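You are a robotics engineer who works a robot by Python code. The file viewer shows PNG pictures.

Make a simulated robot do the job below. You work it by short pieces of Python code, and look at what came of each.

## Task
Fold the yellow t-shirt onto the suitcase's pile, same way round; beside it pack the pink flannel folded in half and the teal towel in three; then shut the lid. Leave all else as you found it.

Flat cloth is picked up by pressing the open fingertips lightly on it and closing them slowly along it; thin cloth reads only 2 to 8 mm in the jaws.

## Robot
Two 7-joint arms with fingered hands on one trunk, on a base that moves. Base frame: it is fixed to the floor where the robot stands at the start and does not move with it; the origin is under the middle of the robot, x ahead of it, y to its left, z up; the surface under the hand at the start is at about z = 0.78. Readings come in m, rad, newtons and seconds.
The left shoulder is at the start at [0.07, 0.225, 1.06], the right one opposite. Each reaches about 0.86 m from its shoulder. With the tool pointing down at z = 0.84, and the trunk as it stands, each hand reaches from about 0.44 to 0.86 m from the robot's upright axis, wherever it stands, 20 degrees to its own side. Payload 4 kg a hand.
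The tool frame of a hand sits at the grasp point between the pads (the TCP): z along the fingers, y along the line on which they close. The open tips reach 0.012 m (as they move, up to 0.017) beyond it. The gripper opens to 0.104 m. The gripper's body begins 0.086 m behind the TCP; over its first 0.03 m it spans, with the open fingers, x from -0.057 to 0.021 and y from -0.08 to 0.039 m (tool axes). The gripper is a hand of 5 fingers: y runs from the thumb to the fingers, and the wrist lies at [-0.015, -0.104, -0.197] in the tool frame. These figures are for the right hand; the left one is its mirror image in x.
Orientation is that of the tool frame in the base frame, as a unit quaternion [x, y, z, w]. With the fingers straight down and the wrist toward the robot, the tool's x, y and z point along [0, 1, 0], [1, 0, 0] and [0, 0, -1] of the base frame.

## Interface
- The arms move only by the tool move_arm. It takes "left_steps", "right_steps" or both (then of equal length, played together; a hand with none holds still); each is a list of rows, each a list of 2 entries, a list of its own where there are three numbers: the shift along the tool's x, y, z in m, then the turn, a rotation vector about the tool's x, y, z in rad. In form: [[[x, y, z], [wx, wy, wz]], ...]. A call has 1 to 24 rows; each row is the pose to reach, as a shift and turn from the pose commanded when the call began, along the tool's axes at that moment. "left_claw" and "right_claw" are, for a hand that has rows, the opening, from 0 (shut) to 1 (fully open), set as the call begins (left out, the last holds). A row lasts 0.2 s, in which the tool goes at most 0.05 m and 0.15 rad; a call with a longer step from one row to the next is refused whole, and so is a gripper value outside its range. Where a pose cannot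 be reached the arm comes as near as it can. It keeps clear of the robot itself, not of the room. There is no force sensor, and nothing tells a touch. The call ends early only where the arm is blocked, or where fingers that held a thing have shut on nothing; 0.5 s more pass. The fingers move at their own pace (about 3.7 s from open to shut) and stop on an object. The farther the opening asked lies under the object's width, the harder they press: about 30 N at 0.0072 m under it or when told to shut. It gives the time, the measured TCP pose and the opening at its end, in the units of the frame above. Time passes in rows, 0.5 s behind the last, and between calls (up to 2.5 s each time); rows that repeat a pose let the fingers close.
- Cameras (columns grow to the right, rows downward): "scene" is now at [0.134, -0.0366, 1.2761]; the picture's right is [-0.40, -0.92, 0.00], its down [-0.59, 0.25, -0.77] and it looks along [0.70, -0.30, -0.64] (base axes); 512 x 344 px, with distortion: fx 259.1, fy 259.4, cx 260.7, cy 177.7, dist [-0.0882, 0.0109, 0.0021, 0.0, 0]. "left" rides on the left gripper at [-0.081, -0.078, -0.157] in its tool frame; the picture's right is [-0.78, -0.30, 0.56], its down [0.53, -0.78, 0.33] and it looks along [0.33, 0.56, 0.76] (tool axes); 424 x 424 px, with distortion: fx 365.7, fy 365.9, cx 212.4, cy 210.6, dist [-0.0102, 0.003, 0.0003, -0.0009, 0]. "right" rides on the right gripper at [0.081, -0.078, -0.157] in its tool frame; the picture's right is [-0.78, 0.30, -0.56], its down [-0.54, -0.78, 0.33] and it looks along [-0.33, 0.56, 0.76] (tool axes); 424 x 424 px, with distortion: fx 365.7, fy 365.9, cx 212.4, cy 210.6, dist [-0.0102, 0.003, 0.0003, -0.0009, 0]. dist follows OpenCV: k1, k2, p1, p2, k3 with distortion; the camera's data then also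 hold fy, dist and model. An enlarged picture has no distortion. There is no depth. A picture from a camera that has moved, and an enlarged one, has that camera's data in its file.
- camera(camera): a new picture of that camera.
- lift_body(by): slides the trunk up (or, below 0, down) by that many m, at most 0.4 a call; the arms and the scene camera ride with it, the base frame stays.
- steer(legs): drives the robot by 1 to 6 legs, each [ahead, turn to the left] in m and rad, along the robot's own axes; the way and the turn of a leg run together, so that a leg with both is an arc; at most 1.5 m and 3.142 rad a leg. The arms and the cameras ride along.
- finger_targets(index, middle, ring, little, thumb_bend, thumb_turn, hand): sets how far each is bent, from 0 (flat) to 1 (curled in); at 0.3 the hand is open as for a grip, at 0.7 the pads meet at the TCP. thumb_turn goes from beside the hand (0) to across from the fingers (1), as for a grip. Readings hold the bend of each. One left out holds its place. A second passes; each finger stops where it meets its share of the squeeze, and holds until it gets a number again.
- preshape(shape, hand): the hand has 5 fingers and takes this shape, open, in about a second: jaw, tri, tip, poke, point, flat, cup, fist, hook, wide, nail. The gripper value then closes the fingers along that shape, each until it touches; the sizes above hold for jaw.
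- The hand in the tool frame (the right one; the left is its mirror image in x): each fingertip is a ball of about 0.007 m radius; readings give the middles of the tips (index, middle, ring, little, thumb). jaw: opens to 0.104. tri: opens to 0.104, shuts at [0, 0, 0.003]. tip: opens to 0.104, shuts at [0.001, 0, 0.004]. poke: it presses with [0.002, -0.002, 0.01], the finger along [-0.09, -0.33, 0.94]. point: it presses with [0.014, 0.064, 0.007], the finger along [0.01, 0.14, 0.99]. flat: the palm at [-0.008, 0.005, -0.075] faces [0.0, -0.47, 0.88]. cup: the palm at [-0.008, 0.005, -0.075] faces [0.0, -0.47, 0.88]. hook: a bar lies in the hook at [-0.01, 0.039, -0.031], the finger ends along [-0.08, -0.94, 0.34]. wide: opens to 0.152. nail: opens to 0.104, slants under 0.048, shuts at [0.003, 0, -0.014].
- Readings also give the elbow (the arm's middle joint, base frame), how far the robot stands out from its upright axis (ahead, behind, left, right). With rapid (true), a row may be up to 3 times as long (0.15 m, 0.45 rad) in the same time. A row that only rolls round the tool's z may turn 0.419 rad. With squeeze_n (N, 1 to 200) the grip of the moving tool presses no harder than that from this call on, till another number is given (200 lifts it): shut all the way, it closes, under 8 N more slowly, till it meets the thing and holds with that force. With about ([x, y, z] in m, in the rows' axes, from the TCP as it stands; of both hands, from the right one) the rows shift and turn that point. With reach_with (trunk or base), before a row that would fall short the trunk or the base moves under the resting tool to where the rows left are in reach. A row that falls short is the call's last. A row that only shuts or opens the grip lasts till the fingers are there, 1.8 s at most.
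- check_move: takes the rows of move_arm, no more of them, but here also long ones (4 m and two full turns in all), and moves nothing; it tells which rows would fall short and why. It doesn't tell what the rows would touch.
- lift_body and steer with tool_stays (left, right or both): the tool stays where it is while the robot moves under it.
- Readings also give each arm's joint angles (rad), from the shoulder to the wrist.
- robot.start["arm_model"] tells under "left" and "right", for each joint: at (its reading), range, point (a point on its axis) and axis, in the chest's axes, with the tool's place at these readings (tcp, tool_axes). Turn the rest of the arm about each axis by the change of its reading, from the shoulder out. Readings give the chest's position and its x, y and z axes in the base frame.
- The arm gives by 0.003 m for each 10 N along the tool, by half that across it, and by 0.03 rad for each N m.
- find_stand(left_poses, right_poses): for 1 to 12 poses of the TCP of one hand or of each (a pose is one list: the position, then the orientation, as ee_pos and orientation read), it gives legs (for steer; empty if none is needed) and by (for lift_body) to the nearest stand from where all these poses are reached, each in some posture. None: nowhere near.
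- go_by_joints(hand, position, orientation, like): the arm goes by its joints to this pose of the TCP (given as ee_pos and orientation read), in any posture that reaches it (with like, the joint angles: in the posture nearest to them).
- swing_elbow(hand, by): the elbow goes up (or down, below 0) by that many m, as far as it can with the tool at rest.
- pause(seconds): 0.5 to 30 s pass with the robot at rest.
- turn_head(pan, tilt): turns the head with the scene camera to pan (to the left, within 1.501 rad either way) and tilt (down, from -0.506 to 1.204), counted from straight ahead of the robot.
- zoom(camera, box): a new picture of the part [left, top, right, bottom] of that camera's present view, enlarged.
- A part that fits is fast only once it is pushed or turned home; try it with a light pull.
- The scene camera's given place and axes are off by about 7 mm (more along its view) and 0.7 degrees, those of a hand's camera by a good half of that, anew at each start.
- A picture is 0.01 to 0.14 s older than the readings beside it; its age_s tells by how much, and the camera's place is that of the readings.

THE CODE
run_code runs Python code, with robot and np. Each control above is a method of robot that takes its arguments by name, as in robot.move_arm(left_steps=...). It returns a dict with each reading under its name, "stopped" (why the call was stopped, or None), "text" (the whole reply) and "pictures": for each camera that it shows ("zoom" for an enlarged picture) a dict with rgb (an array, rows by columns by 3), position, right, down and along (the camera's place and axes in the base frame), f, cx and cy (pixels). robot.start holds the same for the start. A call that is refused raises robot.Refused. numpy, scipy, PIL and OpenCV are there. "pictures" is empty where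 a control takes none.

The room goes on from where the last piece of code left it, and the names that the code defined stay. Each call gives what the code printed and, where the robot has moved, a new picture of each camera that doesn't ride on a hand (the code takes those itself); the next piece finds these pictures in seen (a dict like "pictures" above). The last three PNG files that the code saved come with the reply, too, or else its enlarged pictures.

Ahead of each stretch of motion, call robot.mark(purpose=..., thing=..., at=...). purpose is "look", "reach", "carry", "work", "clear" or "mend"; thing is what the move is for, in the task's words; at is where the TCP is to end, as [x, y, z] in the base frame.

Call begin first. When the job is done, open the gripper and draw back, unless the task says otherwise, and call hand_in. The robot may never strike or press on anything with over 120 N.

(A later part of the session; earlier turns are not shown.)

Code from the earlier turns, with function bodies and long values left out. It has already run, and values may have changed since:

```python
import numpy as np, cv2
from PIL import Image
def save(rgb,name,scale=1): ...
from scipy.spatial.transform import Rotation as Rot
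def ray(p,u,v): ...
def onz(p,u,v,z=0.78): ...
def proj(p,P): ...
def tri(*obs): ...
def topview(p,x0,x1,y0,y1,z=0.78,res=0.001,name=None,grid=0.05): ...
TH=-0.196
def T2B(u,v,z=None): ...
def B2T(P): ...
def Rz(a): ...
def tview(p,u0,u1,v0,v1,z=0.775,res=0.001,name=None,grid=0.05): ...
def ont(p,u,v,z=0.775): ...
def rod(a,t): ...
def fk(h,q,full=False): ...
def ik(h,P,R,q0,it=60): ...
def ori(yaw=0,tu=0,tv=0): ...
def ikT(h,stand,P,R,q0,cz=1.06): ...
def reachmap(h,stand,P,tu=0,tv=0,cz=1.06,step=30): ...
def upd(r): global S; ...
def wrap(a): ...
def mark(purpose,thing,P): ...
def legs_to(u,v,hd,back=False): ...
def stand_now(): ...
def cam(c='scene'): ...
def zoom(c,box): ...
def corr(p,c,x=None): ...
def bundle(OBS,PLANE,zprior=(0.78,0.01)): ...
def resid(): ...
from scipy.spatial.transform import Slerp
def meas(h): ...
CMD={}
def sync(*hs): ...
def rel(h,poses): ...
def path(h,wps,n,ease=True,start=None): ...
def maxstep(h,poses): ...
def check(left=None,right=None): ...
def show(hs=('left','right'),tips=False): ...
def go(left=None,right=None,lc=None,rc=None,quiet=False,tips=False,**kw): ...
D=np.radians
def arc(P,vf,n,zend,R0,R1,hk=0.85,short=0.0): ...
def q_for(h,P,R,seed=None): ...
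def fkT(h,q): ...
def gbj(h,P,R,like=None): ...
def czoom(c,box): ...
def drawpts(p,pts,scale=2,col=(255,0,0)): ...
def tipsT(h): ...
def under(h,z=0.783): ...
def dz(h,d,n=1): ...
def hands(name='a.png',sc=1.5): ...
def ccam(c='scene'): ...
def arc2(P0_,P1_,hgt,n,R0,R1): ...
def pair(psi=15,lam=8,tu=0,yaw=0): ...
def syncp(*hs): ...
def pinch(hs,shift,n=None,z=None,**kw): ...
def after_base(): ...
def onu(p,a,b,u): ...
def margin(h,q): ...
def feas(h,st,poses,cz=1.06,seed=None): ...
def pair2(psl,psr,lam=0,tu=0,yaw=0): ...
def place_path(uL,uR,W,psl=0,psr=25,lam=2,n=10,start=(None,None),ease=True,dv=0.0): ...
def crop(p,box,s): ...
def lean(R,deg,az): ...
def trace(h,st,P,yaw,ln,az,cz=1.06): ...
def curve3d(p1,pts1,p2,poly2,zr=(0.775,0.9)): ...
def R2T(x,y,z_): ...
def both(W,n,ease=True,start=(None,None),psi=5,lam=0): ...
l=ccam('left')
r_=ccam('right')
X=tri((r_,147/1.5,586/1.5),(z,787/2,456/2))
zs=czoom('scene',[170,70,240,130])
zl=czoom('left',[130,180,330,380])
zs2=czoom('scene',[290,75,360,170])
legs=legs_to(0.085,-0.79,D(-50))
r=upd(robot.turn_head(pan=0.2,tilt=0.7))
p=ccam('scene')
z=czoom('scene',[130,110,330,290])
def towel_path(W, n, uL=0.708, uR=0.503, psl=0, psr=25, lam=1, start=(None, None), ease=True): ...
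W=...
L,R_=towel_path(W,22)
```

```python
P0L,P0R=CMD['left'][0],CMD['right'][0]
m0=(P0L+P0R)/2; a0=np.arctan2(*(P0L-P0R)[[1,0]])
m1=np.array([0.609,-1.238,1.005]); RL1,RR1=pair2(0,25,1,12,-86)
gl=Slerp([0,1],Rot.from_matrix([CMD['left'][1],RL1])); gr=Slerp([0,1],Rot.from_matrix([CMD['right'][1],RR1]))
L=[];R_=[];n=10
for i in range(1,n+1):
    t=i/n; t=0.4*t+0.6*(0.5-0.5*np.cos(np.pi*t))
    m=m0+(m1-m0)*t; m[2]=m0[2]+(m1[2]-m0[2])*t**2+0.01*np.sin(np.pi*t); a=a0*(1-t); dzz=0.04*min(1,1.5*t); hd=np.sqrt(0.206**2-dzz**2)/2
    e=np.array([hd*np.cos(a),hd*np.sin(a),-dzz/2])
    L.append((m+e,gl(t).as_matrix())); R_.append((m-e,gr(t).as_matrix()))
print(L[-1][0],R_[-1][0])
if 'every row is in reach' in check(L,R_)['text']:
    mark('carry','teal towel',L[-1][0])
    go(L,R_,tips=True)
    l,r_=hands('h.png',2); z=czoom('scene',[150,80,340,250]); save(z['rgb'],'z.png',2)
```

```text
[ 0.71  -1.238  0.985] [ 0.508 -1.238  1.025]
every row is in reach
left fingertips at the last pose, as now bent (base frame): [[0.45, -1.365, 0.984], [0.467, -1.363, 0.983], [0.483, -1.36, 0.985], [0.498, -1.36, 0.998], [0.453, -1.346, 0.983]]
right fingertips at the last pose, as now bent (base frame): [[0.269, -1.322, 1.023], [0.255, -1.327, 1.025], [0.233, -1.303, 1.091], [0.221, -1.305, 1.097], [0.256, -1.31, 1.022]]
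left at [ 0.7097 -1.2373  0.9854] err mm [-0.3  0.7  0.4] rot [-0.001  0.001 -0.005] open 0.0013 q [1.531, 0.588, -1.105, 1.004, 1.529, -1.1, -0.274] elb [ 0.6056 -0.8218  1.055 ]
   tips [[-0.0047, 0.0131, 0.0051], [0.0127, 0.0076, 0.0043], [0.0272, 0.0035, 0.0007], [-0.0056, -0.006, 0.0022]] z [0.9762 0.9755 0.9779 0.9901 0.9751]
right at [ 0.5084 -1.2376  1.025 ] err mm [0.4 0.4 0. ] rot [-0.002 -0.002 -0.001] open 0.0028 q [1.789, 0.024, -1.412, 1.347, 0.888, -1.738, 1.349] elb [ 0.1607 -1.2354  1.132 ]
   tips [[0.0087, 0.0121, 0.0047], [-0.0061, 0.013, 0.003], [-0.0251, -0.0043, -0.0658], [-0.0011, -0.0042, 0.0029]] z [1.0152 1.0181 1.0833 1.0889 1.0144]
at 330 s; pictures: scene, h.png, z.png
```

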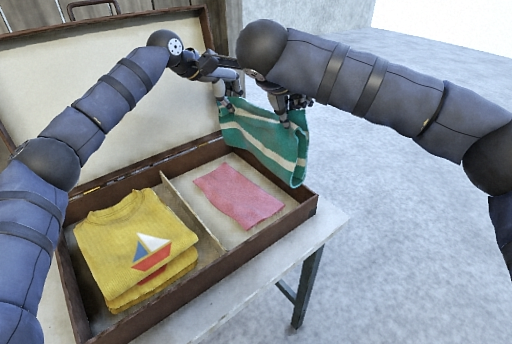

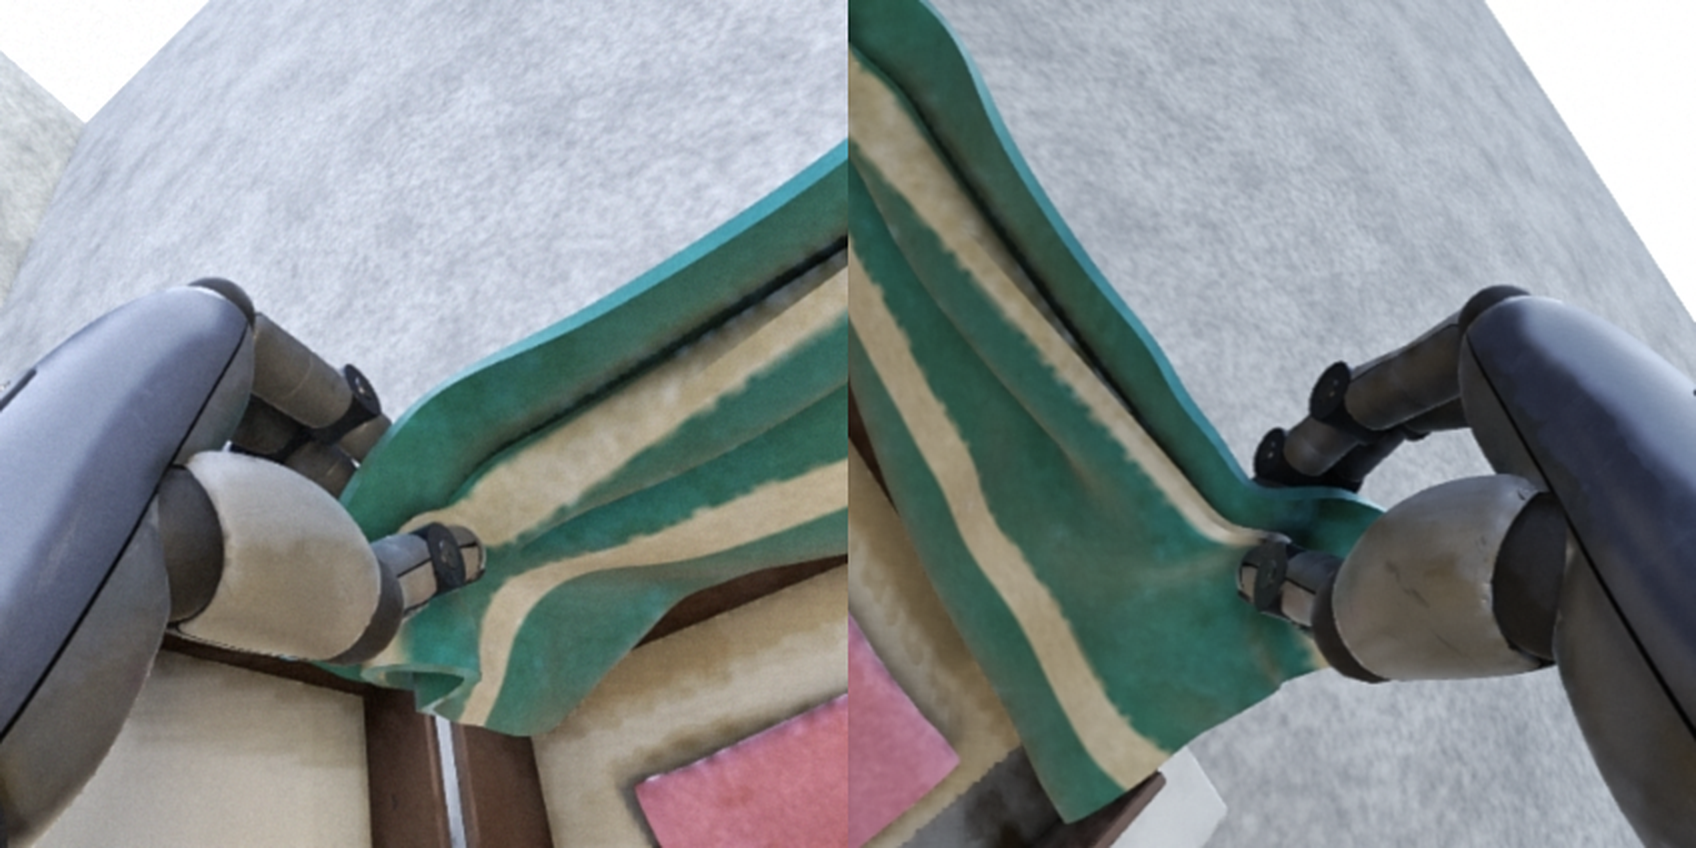

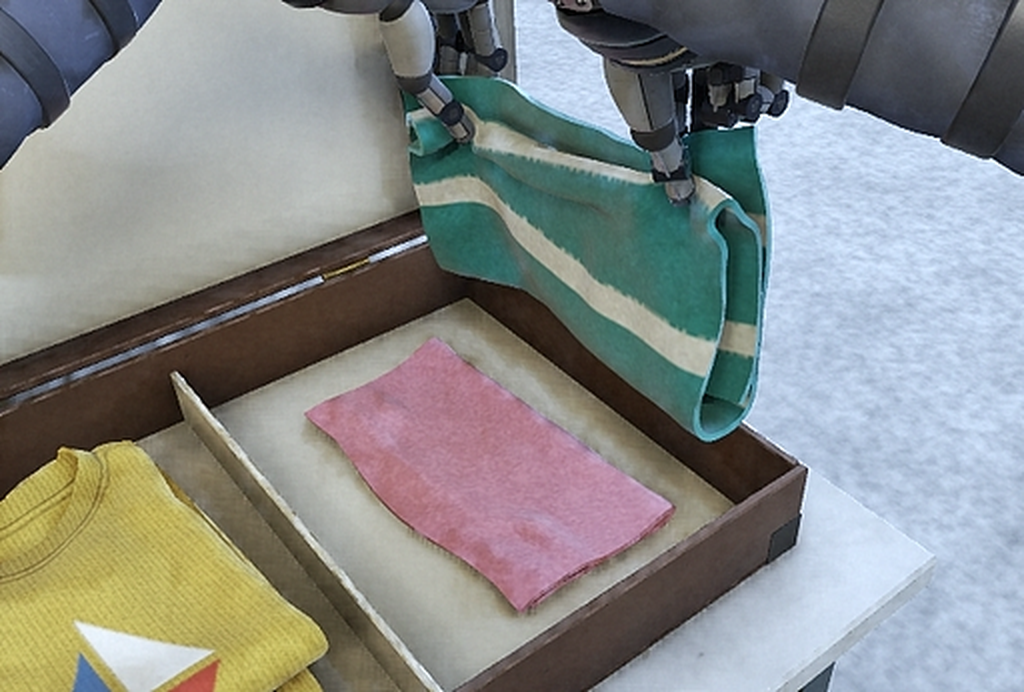

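```python
X=tri((l,530/2,735/2),(z,440/2,268/2)); print(B2T(X[0]),X[1])
X=tri((r_,218/2,822/2),(z,697/2,432/2)); XR=B2T(X[0]); print(XR,X[1])
for px in [(697,432),(712,441),(745,420),(758,380),(772,260),(756,128),(712,215),(700,400)]:
    print(px,onu(z,px[0]/2,px[1]/2,XR[0]))
X=tri((l,680/2,598/2),(z,525/2,289/2)); print(B2T(X[0]),X[1])
```

```text
[ 0.7592 -1.2364  0.8474] [np.float64(6.746426118552597e-05), np.float64(6.746426118531437e-05)]
[ 0.4626 -1.2149  0.8942] [np.float64(6.871975657677858e-05), np.float64(6.871975657611907e-05)]
(697, 432) [ 0.4626 -1.2148  0.8942]
(712, 441) [ 0.4626 -1.2286  0.8792]
(745, 420) [ 0.4626 -1.2564  0.8797]
(758, 380) [ 0.4626 -1.2633  0.9066]
(772, 260) [ 0.4626 -1.2605  0.9893]
(756, 128) [ 0.4626 -1.2349  1.0713]
(712, 215) [ 0.4626 -1.2103  1.0348]
(700, 400) [ 0.4626 -1.2147  0.9179]
[ 0.6786 -1.2583  0.8605] [np.float64(0.0005118057237192441), np.float64(0.0005118057237192619)]
at 330 s; pictures: none, as the robot has not moved
```

```python
W=[(-1.222,0.965,-1.235,0.998,12),(-1.222,0.922,-1.235,0.944,12),(-1.195,0.893,-1.20,0.912,10),(-1.152,0.858,-1.142,0.868,7),(-1.118,0.832,-1.096,0.834,4)]
L,R_=towel_path(W,16,uL=0.712,uR=0.507)
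if 'every row is in reach' in check(L,R_)['text']:
    mark('carry','teal towel',L[-1][0])
    go(L,R_,tips=True)
    l,r_=hands('h.png',2); z=czoom('scene',[150,110,330,270]); save(z['rgb'],'z.png',2)
    tview(z,0.38,0.86,-1.36,-0.95,0.803,0.0006,'tv2.png')
```

```text
every row is in reach
left fingertips at the last pose, as now bent (base frame): [[0.476, -1.247, 0.829], [0.492, -1.243, 0.829], [0.509, -1.242, 0.832], [0.524, -1.244, 0.844], [0.476, -1.228, 0.83]]
right fingertips at the last pose, as now bent (base frame): [[0.297, -1.183, 0.831], [0.283, -1.188, 0.832], [0.259, -1.173, 0.9], [0.247, -1.175, 0.905], [0.282, -1.171, 0.831]]
left at [ 0.7119 -1.1172  0.832 ] err mm [-0.1  0.8  0. ] rot [ 0.001  0.    -0.   ] open 0.0014 q [1.232, 0.925, -1.154, 1.393, 1.522, -0.977, -0.243] elb [ 0.6193 -0.7059  0.994 ]
   tips [[-0.0045, 0.0134, 0.0038], [0.0127, 0.0076, 0.0043], [0.0272, 0.0035, 0.0007], [-0.0056, -0.006, 0.0022]] z [0.8222 0.821  0.8241 0.8363 0.8225]
right at [ 0.5081 -1.0962  0.8342] err mm [ 1.1 -0.2  0.2] rot [-0.006 -0.003  0.001] open 0.0029 q [1.466, -0.147, -1.573, 1.511, 0.763, -1.761, 1.759] elb [ 0.2037 -1.2003  1.023 ]
   tips [[0.0087, 0.0121, 0.0047], [-0.0061, 0.013, 0.003], [-0.0251, -0.0043, -0.0658], [-0.0011, -0.0042, 0.0029]] z [0.8233 0.8253 0.8928 0.898  0.824 ]
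at 334 s; pictures: scene, h.png, z.png, tv2.png
```

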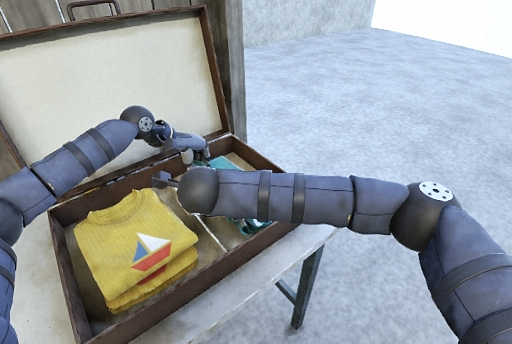

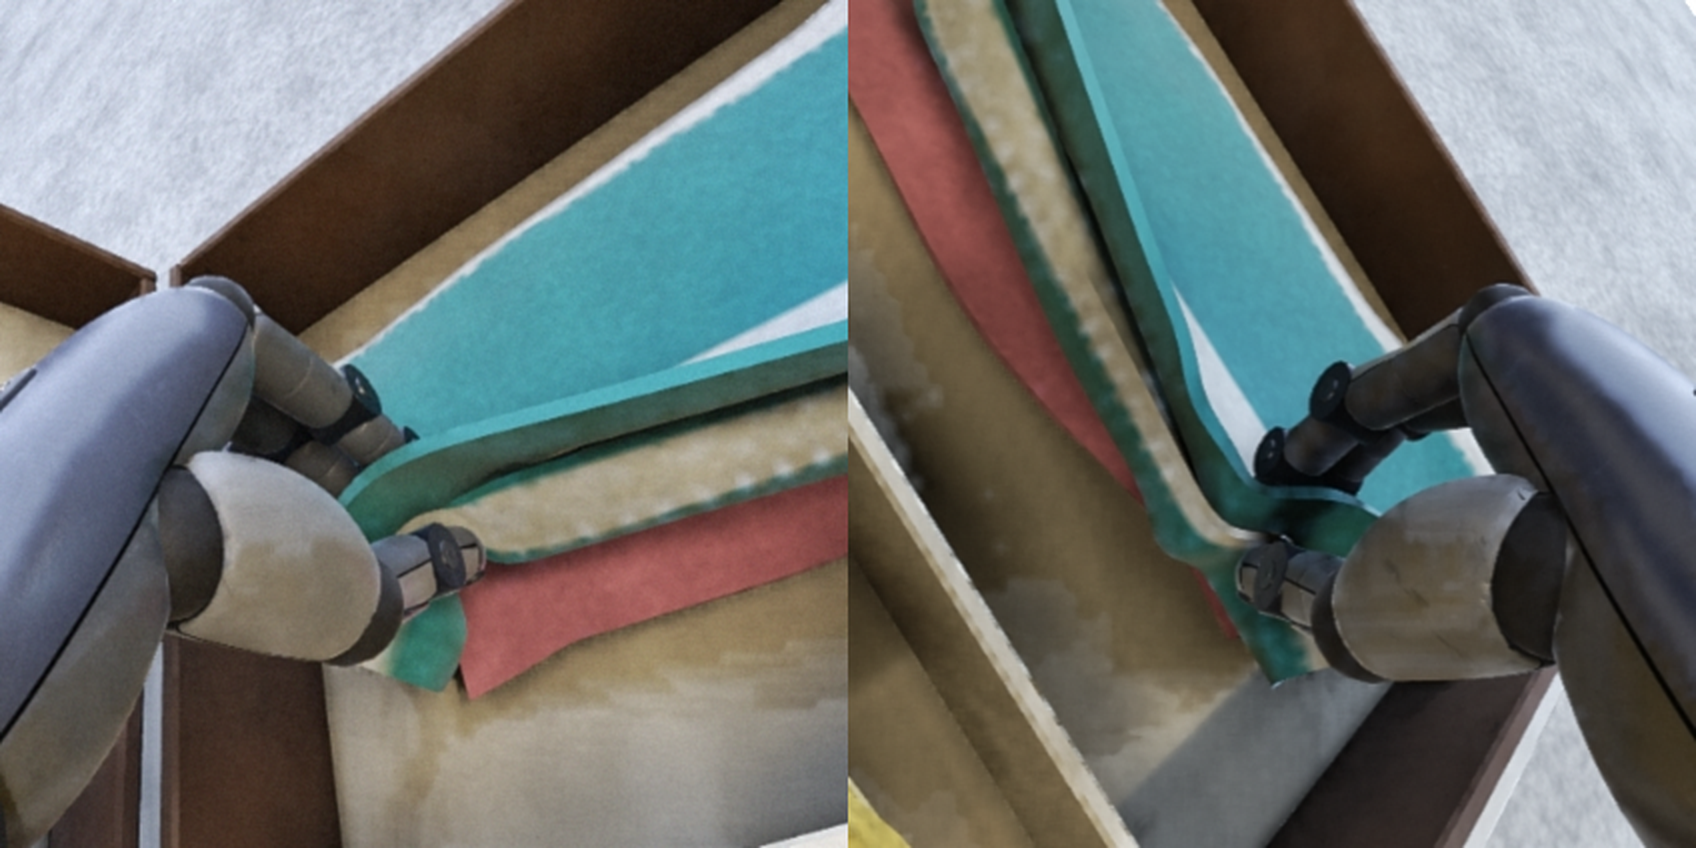

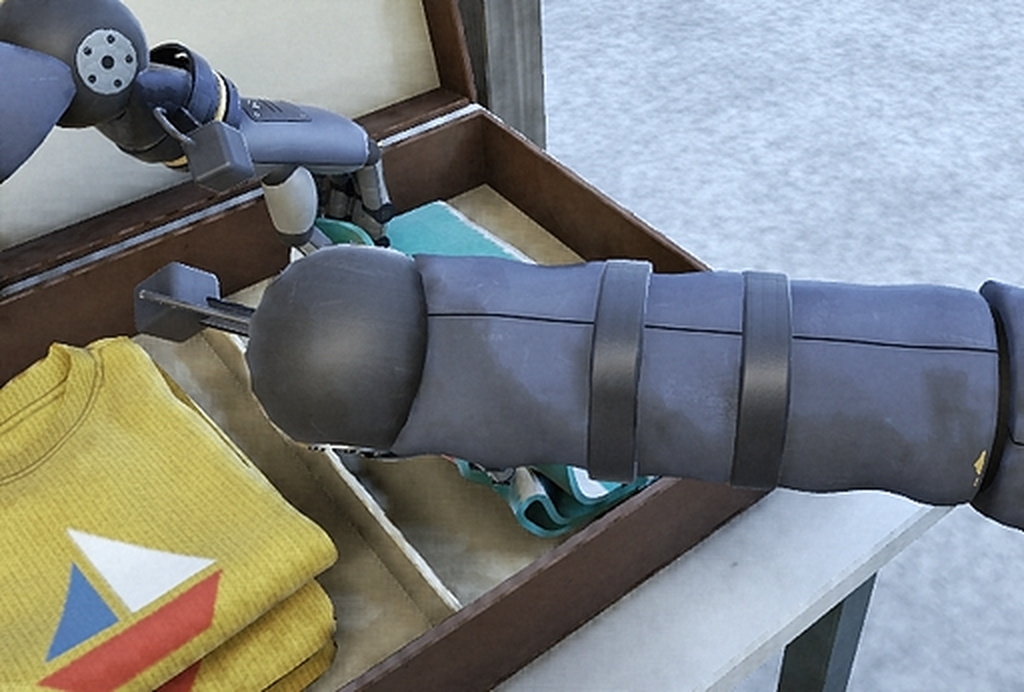

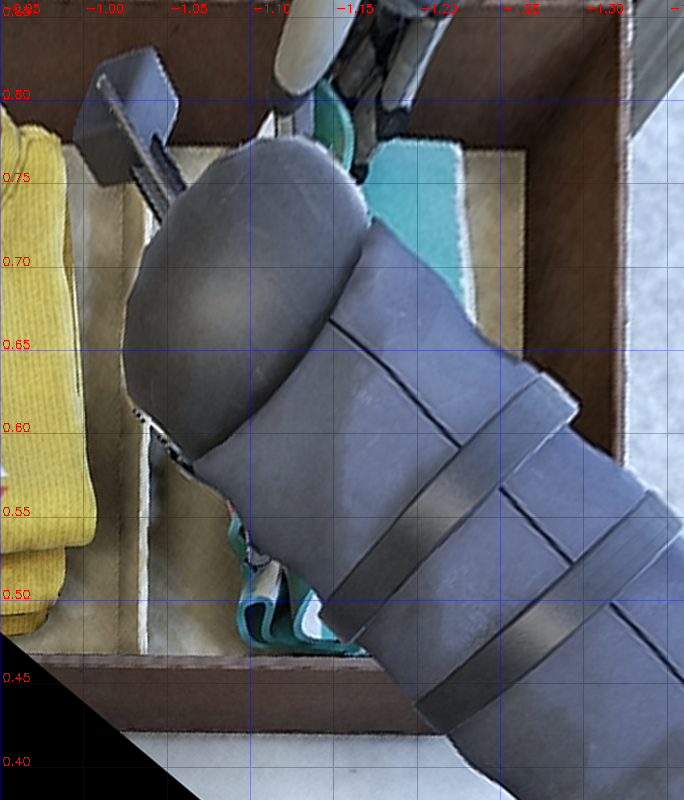

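```python
tview(l,0.42,0.82,-1.30,-1.0,0.803,0.0005,'tl.png'); tview(r_,0.42,0.82,-1.30,-1.0,0.803,0.0005,'tr.png')
zs=czoom('scene',[225,205,285,245]); save(zs['rgb'],'zs.png',2)
print(tipsT('left'),tipsT('right'))
```

```text
[[ 0.7083 -1.1311  0.8292]
 [ 0.725  -1.1241  0.828 ]
 [ 0.7393 -1.1188  0.8311]
 [ 0.7548 -1.1185  0.8433]
 [ 0.7059 -1.1117  0.8295]] [[ 0.5217 -1.1029  0.8303]
 [ 0.5092 -1.1107  0.8323]
 [ 0.4824 -1.0998  0.8998]
 [ 0.471  -1.1047  0.905 ]
 [ 0.5052 -1.0933  0.831 ]]
at 334 s; pictures: tl.png, tr.png, zs.png
```

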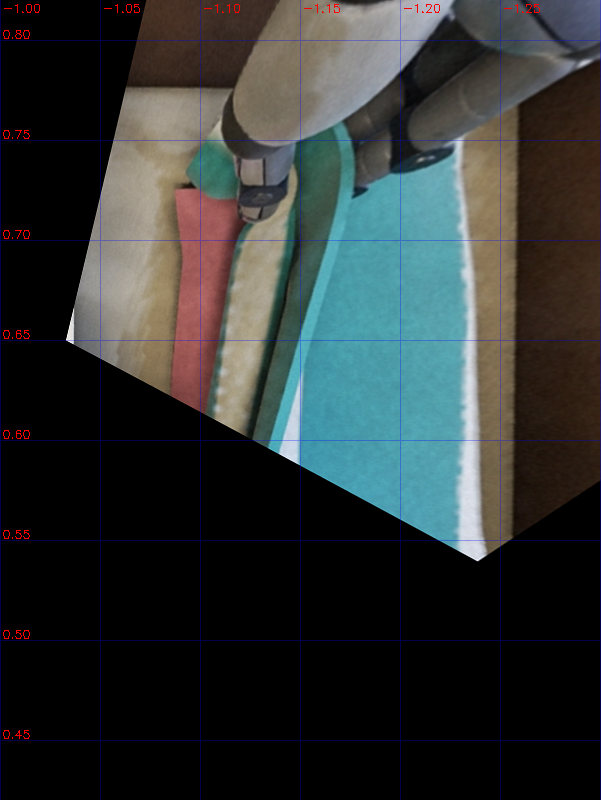

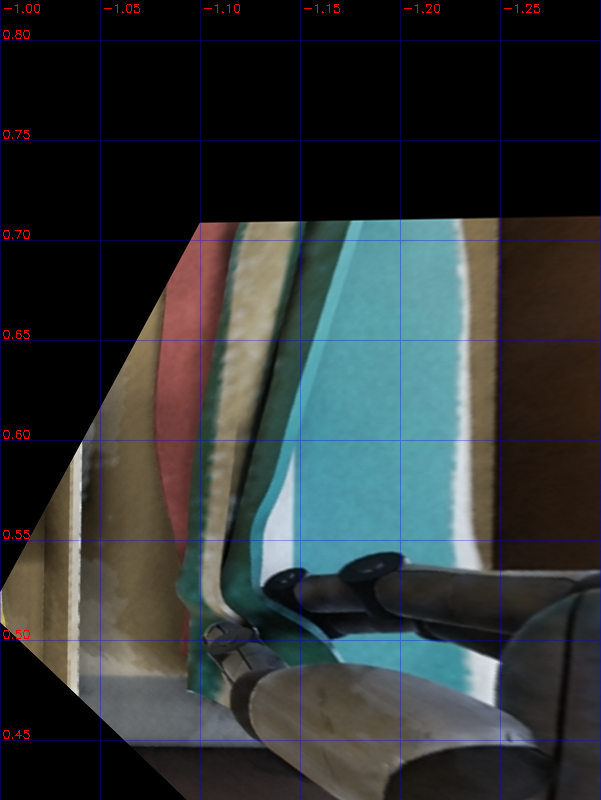

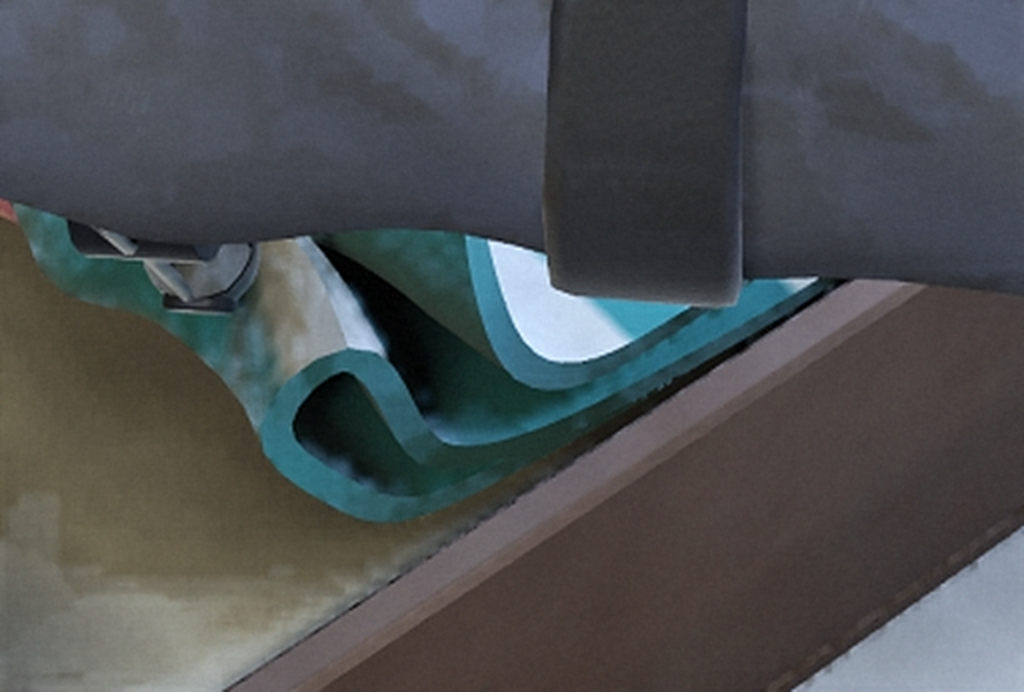

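```python
L,R_=towel_path([(-1.106,0.822,-1.083,0.823,3),(-1.105,0.813,-1.081,0.813,2)],3,uL=0.713,uR=0.506)
t=check(L,R_)['text']
L2,R2=towel_path([(-1.088,0.816,-1.074,0.816,1)],6,uL=0.713,uR=0.506,start=(L[-1],R_[-1]),ease=False)
L3,R3=towel_path([(-1.074,0.820,-1.069,0.824,1),(-1.066,0.84,-1.062,0.845,2),(-1.066,0.89,-1.062,0.89,6)],6,uL=0.713,uR=0.506,start=(L2[-1],R2[-1]))
t2=check(L+L2+L3,R_+R2+R3)['text']
if 'every row is in reach' in t2:
    mark('carry','teal towel',L[-1][0]); go(L,R_,tips=True)
    mark('clear','teal towel',L3[-1][0]); go(L2+L3,R2+R3,lc=0.03,rc=0.028,tips=True)
    l,r_=hands('h.png',2); z=czoom('scene',[150,110,330,270]); save(z['rgb'],'z.png',2)
```

```text
every row is in reach
left fingertips at the last pose, as now bent (base frame): [[0.479, -1.235, 0.81], [0.496, -1.231, 0.81], [0.512, -1.23, 0.812], [0.527, -1.232, 0.825], [0.48, -1.215, 0.812]]
right fingertips at the last pose, as now bent (base frame): [[0.299, -1.168, 0.81], [0.285, -1.173, 0.811], [0.26, -1.16, 0.879], [0.249, -1.163, 0.884], [0.284, -1.156, 0.81]]
every row is in reach
left fingertips at the last pose, as now bent (base frame): [[0.487, -1.197, 0.888], [0.503, -1.193, 0.887], [0.52, -1.192, 0.89], [0.535, -1.193, 0.903], [0.487, -1.177, 0.888]]
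right fingertips at the last pose, as now bent (base frame): [[0.302, -1.149, 0.887], [0.288, -1.155, 0.889], [0.265, -1.137, 0.956], [0.253, -1.139, 0.961], [0.288, -1.137, 0.887]]
left at [ 0.7117 -1.1044  0.8155] err mm [-1.3  0.6  2.5] rot [-0.006 -0.005 -0.006] open 0.0016 q [1.204, 0.944, -1.159, 1.403, 1.52, -0.977, -0.258] elb [ 0.618 -0.699  0.99 ]
   tips [[-0.0045, 0.0134, 0.0038], [0.0127, 0.0076, 0.0043], [0.0272, 0.0035, 0.0007], [-0.0056, -0.006, 0.0022]] z [0.8053 0.8043 0.8076 0.8198 0.8061]
right at [ 0.5072 -1.0813  0.8148] err mm [ 1.2 -0.3  1.8] rot [-0.011 -0.005 -0.005] open 0.0032 q [1.421, -0.164, -1.585, 1.504, 0.747, -1.751, 1.791] elb [ 0.2064 -1.1937  1.009 ]
   tips [[0.0071, 0.0124, 0.0041], [-0.0083, 0.0126, 0.0024], [-0.0251, -0.0043, -0.0658], [-0.0013, -0.0047, 0.0021]] z [0.8043 0.806  0.8733 0.8783 0.8055]
left at [ 0.7131 -1.0657  0.8909] err mm [0.1 0.3 0.9] rot [-0.002 -0.002  0.   ] open 0.0305 q [1.272, 1.094, -1.096, 1.545, 1.611, -1.044, -0.241] elb [ 0.618  -0.6531  1.016 ]
   tips [[-0.0051, 0.0222, 0.0036], [0.0105, 0.0222, 0.0034], [0.0279, 0.0219, -0.0004], [-0.0004, -0.0224, 0.003]] z [0.8828 0.8827 0.8862 0.8984 0.8785]
right at [ 0.5063 -1.0615  0.8903] err mm [0.3 0.5 0.3] rot [0.003 0.001 0.004] open 0.0294 q [1.662, -0.225, -1.588, 1.517, 0.956, -1.799, 1.836] elb [ 0.22   -1.1798  1.085 ]
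   tips [[0.0088, 0.0212, 0.005], [-0.0084, 0.0211, 0.0043], [-0.0257, -0.0068, -0.055], [-0.0004, -0.0216, 0.0034]] z [0.8802 0.8813 0.9381 0.9435 0.8778]
at 338 s; pictures: scene, h.png, z.png
```

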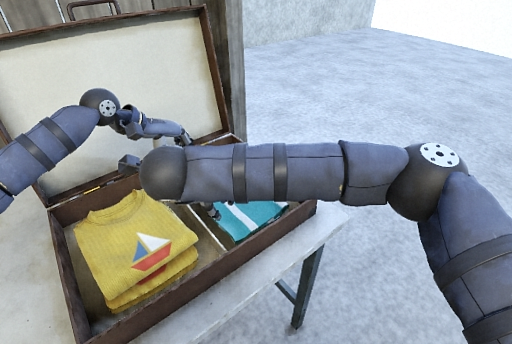

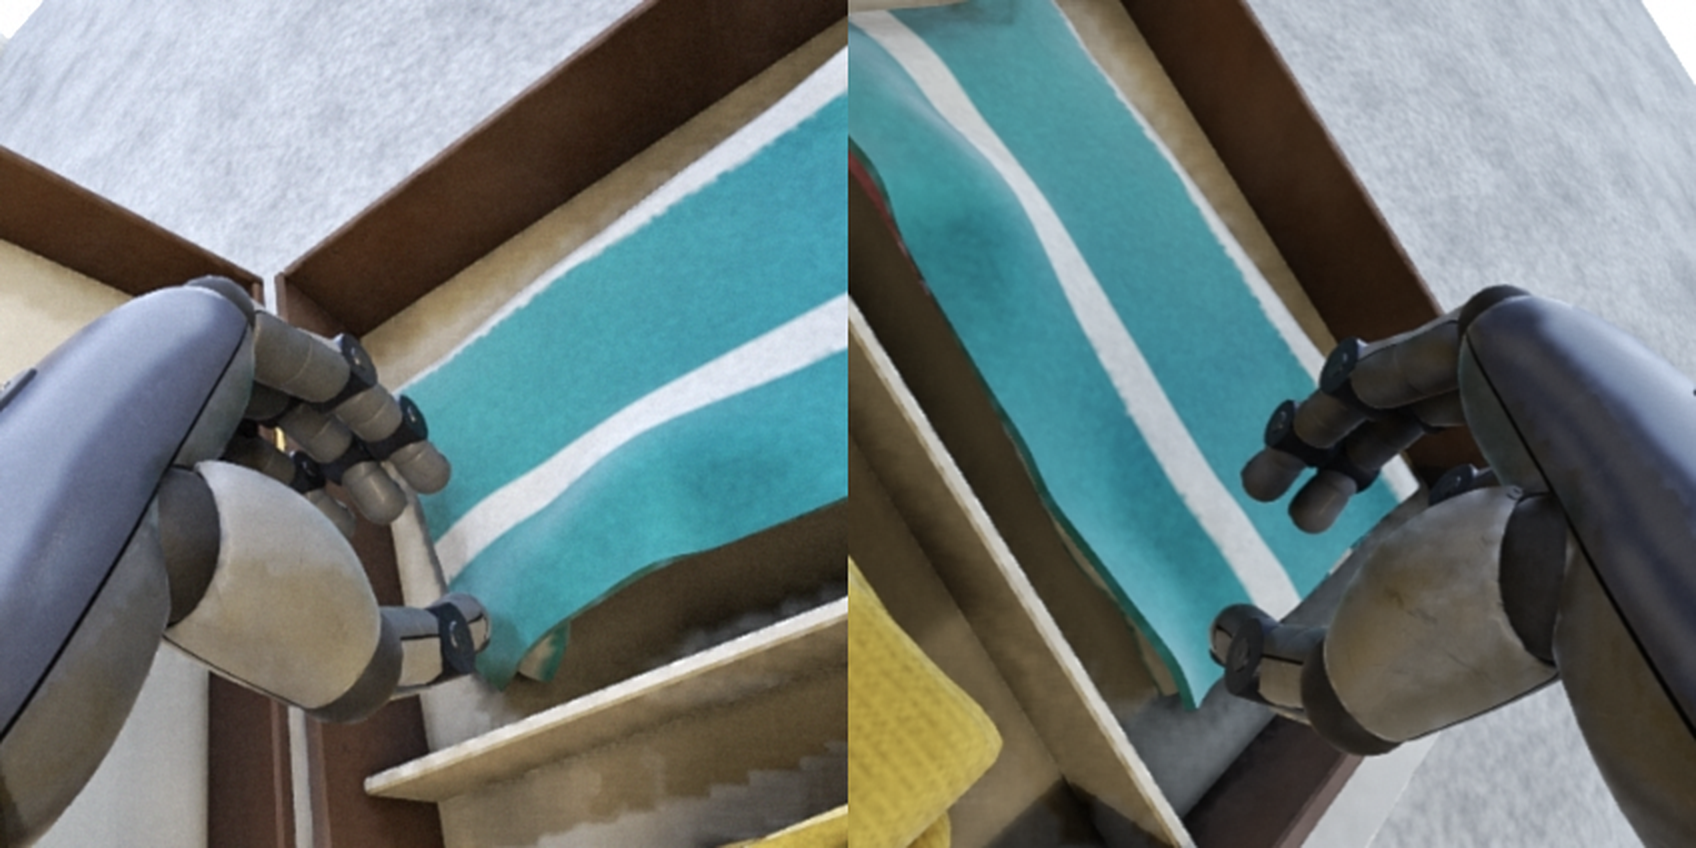

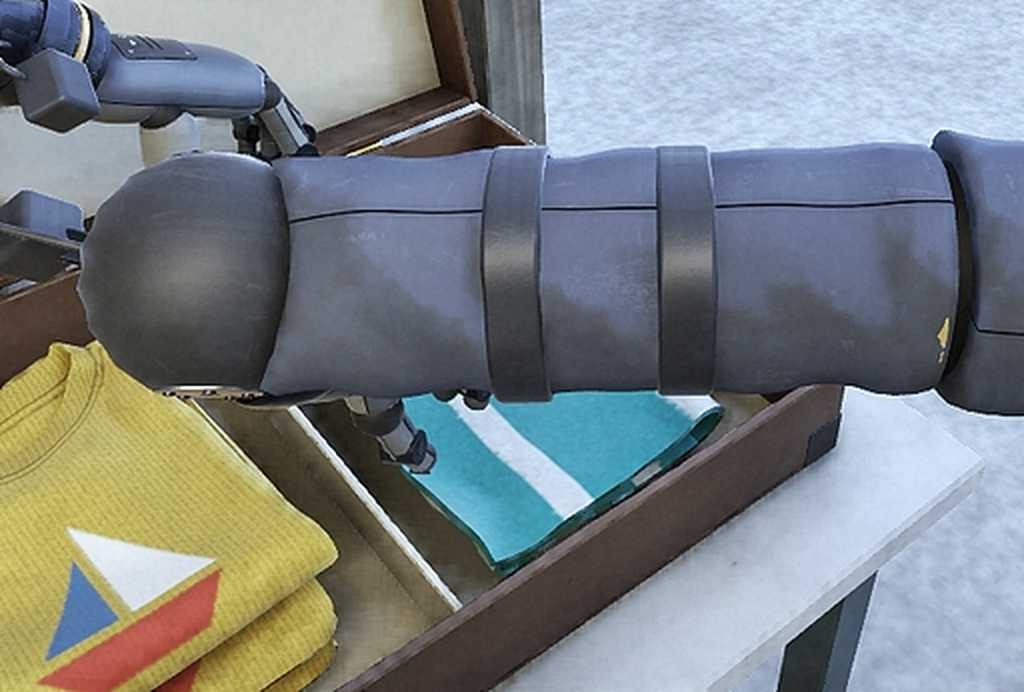

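```python
l=ccam('left'); r_=ccam('right')
a=tview(l,0.42,0.82,-1.30,-1.0,0.805,0.0005,'tl.png'); b=tview(r_,0.42,0.82,-1.30,-1.0,0.805,0.0005,'tr.png')
im=np.hstack([np.array(Image.open('tl.png')),np.array(Image.open('tr.png'))]); save(im,'t.png')
zl=czoom('left',[200,180,424,404]); save(zl['rgb'],'zl.png',2)
zr=czoom('right',[0,0,200,200]); save(zr['rgb'],'zr.png',2)
save(im,'t.png')
```

```text
at 338 s; pictures: zl.png, zr.png, t.png
```

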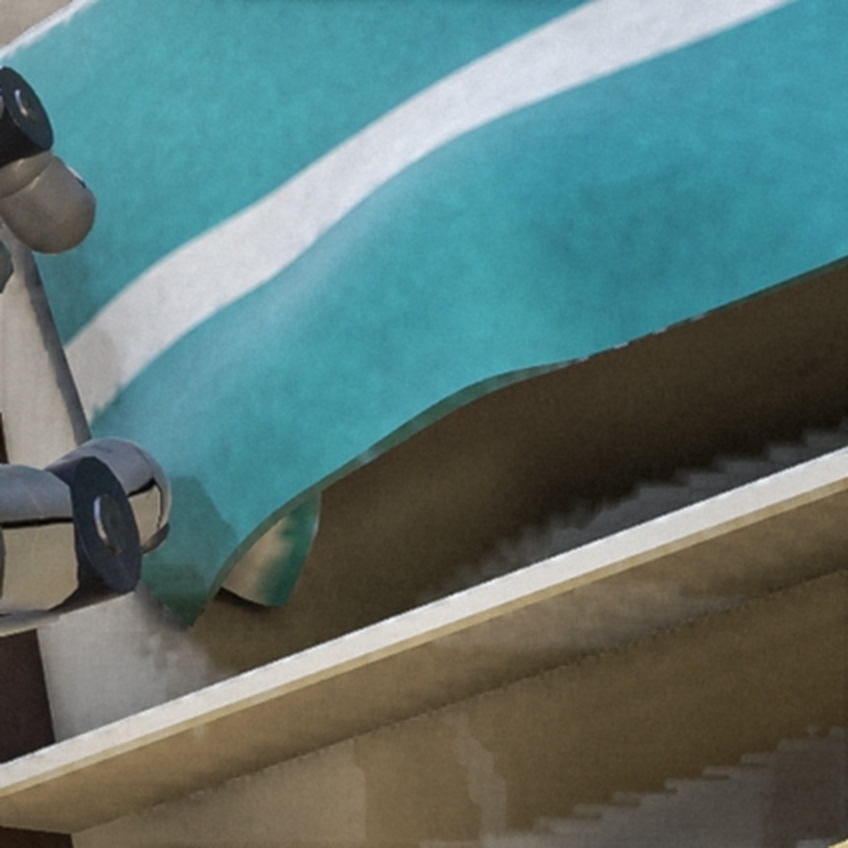

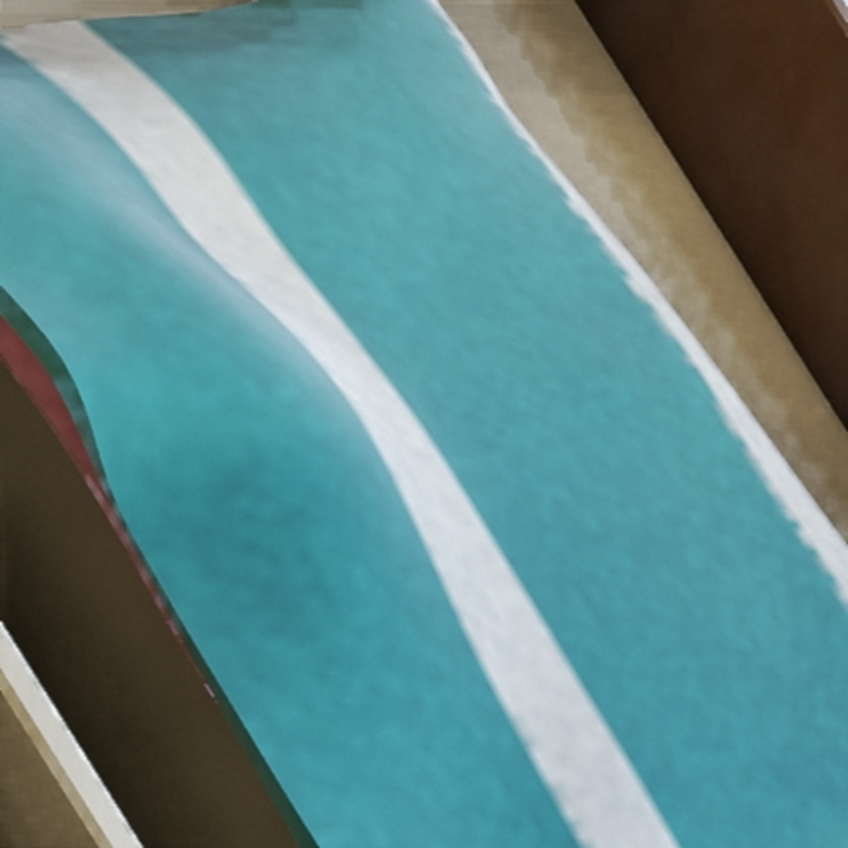

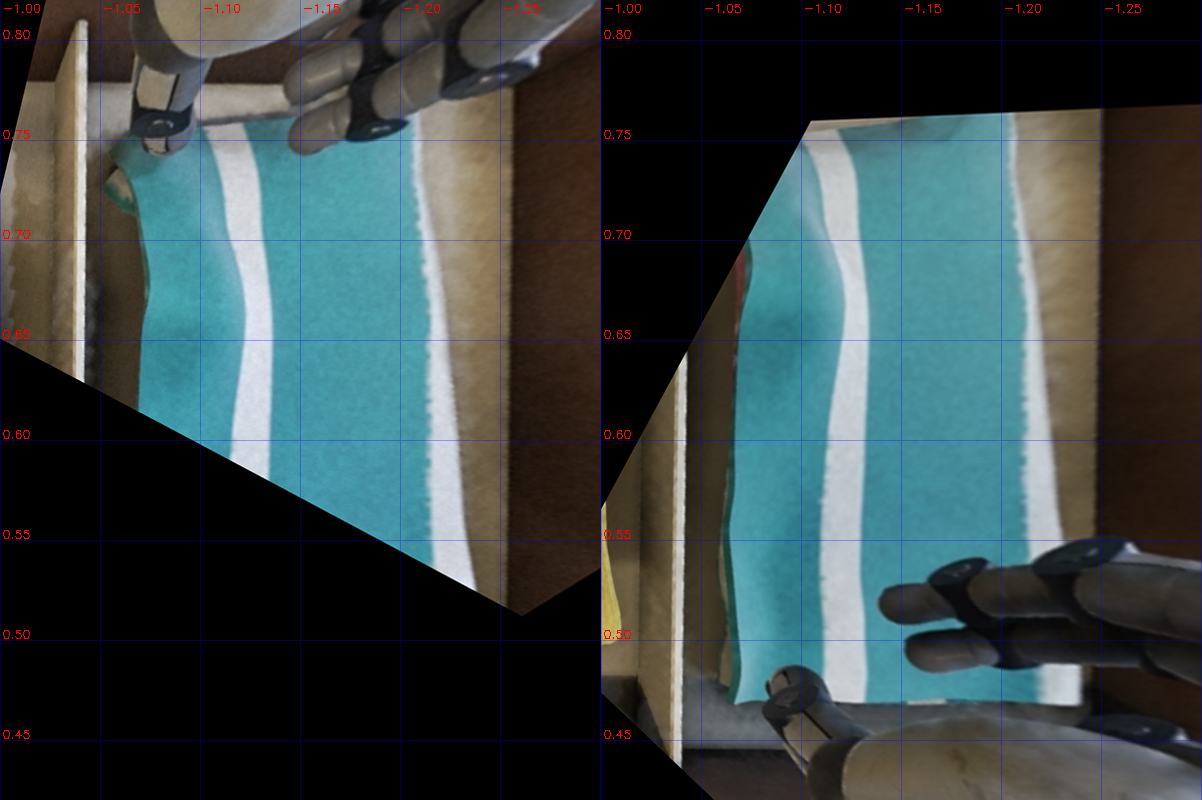

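```python
zl=czoom('left',[200,60,424,350]); zr=czoom('right',[0,0,200,220])
print(zl['rgb'].shape,zr['rgb'].shape)
us=np.arange(0.58,0.77,0.0005); vs=np.arange(-1.24,-1.05,0.0005)
U,V=np.meshgrid(us[::-1],vs[::-1],indexing='ij')
def samp(p,z):
    P=np.stack([U.ravel(),V.ravel(),np.full(U.size,z)],1)
    c,s=np.cos(TH),np.sin(TH); B=np.stack([c*P[:,0]-s*P[:,1],s*P[:,0]+c*P[:,1],P[:,2]],1)
    uv=proj(p,B).reshape(U.shape+(2,)).astype(np.float32)
    g=p['rgb'].astype(np.float32).mean(2)
    im=cv2.remap(g,uv[...,0],uv[...,1],cv2.INTER_LINEAR,borderValue=0)
    lg=np.log(im+5); return np.clip(cv2.GaussianBlur(lg,(0,0),1.5)-cv2.GaussianBlur(lg,(0,0),6),-0.02,0.02)
print(T2B(0.6,-1.1,0.8),TH)
zs_=np.arange(0.79,0.84,0.001); C=[]
for z_ in zs_:
    a=samp(zl,z_);b=samp(zr,z_); G=lambda x:cv2.GaussianBlur(x,(0,0),14)
    C.append(G(a*b)/np.sqrt(G(a*a)*G(b*b)+1e-12))
C=np.array(C); H=zs_[C.argmax(0)]; M=C.max(0)
np.set_printoptions(linewidth=200)
print(np.round(V[0,20::30],3))
for i in range(20,U.shape[0],30): print(round(U[i,0],3),np.round((H[i,20::30]-0.789)*1000).astype(int),np.round(M[i,20::30],1))
```

```text
(424, 424, 3) (424, 424, 3)
[ 0.3743 -1.1958  0.8   ] -0.196
[-1.061 -1.076 -1.091 -1.106 -1.121 -1.136 -1.151 -1.166 -1.181 -1.196 -1.211 -1.226]
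0.76 [ 1 50 34 31  5  3 26  3  6  6 14  4] [-0.  -0.   0.   0.1  0.5  0.3  0.2  0.2  0.1  0.   0.3  0.6]
0.745 [ 1 50 35 11  9  8  1 18 14 12  6  3] [-0.  -0.  -0.1  0.5  0.8  0.7  0.3  0.4  0.2  0.1  0.5  0.8]
0.73 [ 1  9 20 13 11  8 46 43 16 13  7  4] [-0.  -0.1  0.1  0.7  0.9  0.9  0.6  0.4  0.3  0.4  0.7  0.8]
0.715 [ 5  1 23 16 12  7  2 16 17 15  8  4] [0.1 0.1 0.3 0.7 0.8 0.9 0.5 0.3 0.3 0.5 0.7 0.8]
0.7 [30 21 26 18 15  8  4 50 46 15 10  4] [0.2 0.3 0.3 0.6 0.8 0.8 0.6 0.3 0.4 0.5 0.6 0.8]
0.685 [50 31 28 19 16  9  4 15 14 16 11  4] [0.3 0.5 0.3 0.6 0.8 0.8 0.6 0.4 0.4 0.5 0.7 0.7]
0.67 [39 30  1 18 15  8  3 15 15 15 11  4] [0.3 0.6 0.3 0.3 0.8 0.9 0.7 0.2 0.3 0.3 0.7 0.8]
0.655 [ 7  1  2 25 11  5  1 16 50 15 12  4] [0.5 0.7 0.3 0.4 0.8 0.9 0.8 0.3 0.2 0.3 0.6 0.8]
0.64 [ 5  5  1 24  9  2  1 15 14 14 12  4] [0.7 0.7 0.3 0.3 0.7 0.9 0.8 0.3 0.1 0.2 0.6 0.8]
0.625 [11  5 21 17  2  1  1 15 16 15 12  4] [0.4 0.6 0.2 0.3 0.6 0.9 0.8 0.2 0.2 0.4 0.6 0.8]
0.61 [25  1 19 18  1  1  1 38 16 19 14  5] [0.1 0.1 0.  0.2 0.8 0.9 0.8 0.2 0.1 0.3 0.6 0.7]
0.595 [50 46 47  1  2  1  1 40 14 20 15  7] [0.  0.1 0.  0.2 0.4 0.7 0.8 0.2 0.1 0.2 0.5 0.7]
0.58 [50 46 31 11  1  6  1 36 17 17 13  1] [0.  0.1 0.1 0.3 0.3 0.6 0.7 0.2 0.2 0.3 0.5 0.7]
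at 338 s; pictures: 483_zoom.png, 484_zoom.png
```

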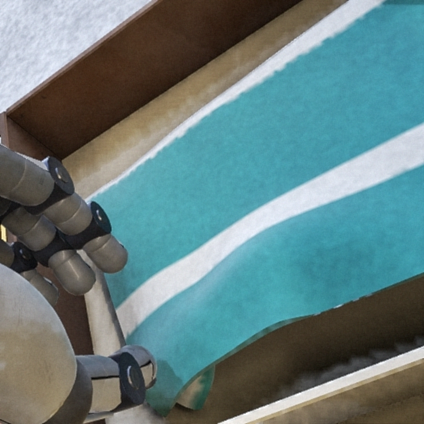

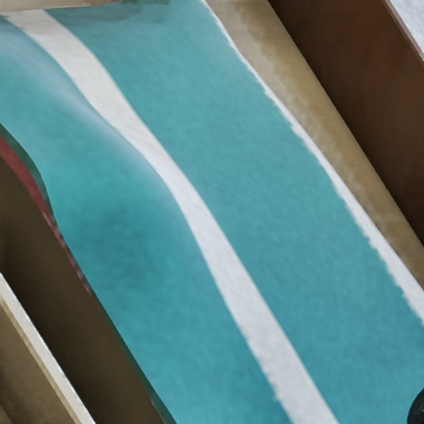

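```python
p=ccam('scene')
z1=czoom('scene',[50,0,140,45]); save(z1['rgb'],'z1.png',2)
z2=czoom('scene',[140,0,300,170]); save(z2['rgb'],'z2.png',2)
z3=czoom('scene',[0,130,140,260]); save(z3['rgb'],'z3.png',2)
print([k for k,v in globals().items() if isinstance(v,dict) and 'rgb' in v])
import os; print(sorted(os.listdir('.'))[-20:], len(os.listdir('.')))
```

```text
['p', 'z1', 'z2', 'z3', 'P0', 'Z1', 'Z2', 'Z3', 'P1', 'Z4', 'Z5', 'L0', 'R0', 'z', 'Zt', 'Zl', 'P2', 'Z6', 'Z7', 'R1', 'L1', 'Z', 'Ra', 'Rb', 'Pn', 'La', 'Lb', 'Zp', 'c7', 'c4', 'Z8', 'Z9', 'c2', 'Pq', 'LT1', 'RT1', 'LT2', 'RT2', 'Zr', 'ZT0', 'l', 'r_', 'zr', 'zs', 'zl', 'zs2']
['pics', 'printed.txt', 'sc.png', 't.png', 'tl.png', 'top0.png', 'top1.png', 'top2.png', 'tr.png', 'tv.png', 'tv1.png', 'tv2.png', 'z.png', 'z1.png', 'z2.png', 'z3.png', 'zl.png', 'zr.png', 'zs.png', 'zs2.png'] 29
at 338 s; pictures: z1.png, z2.png, z3.png
```

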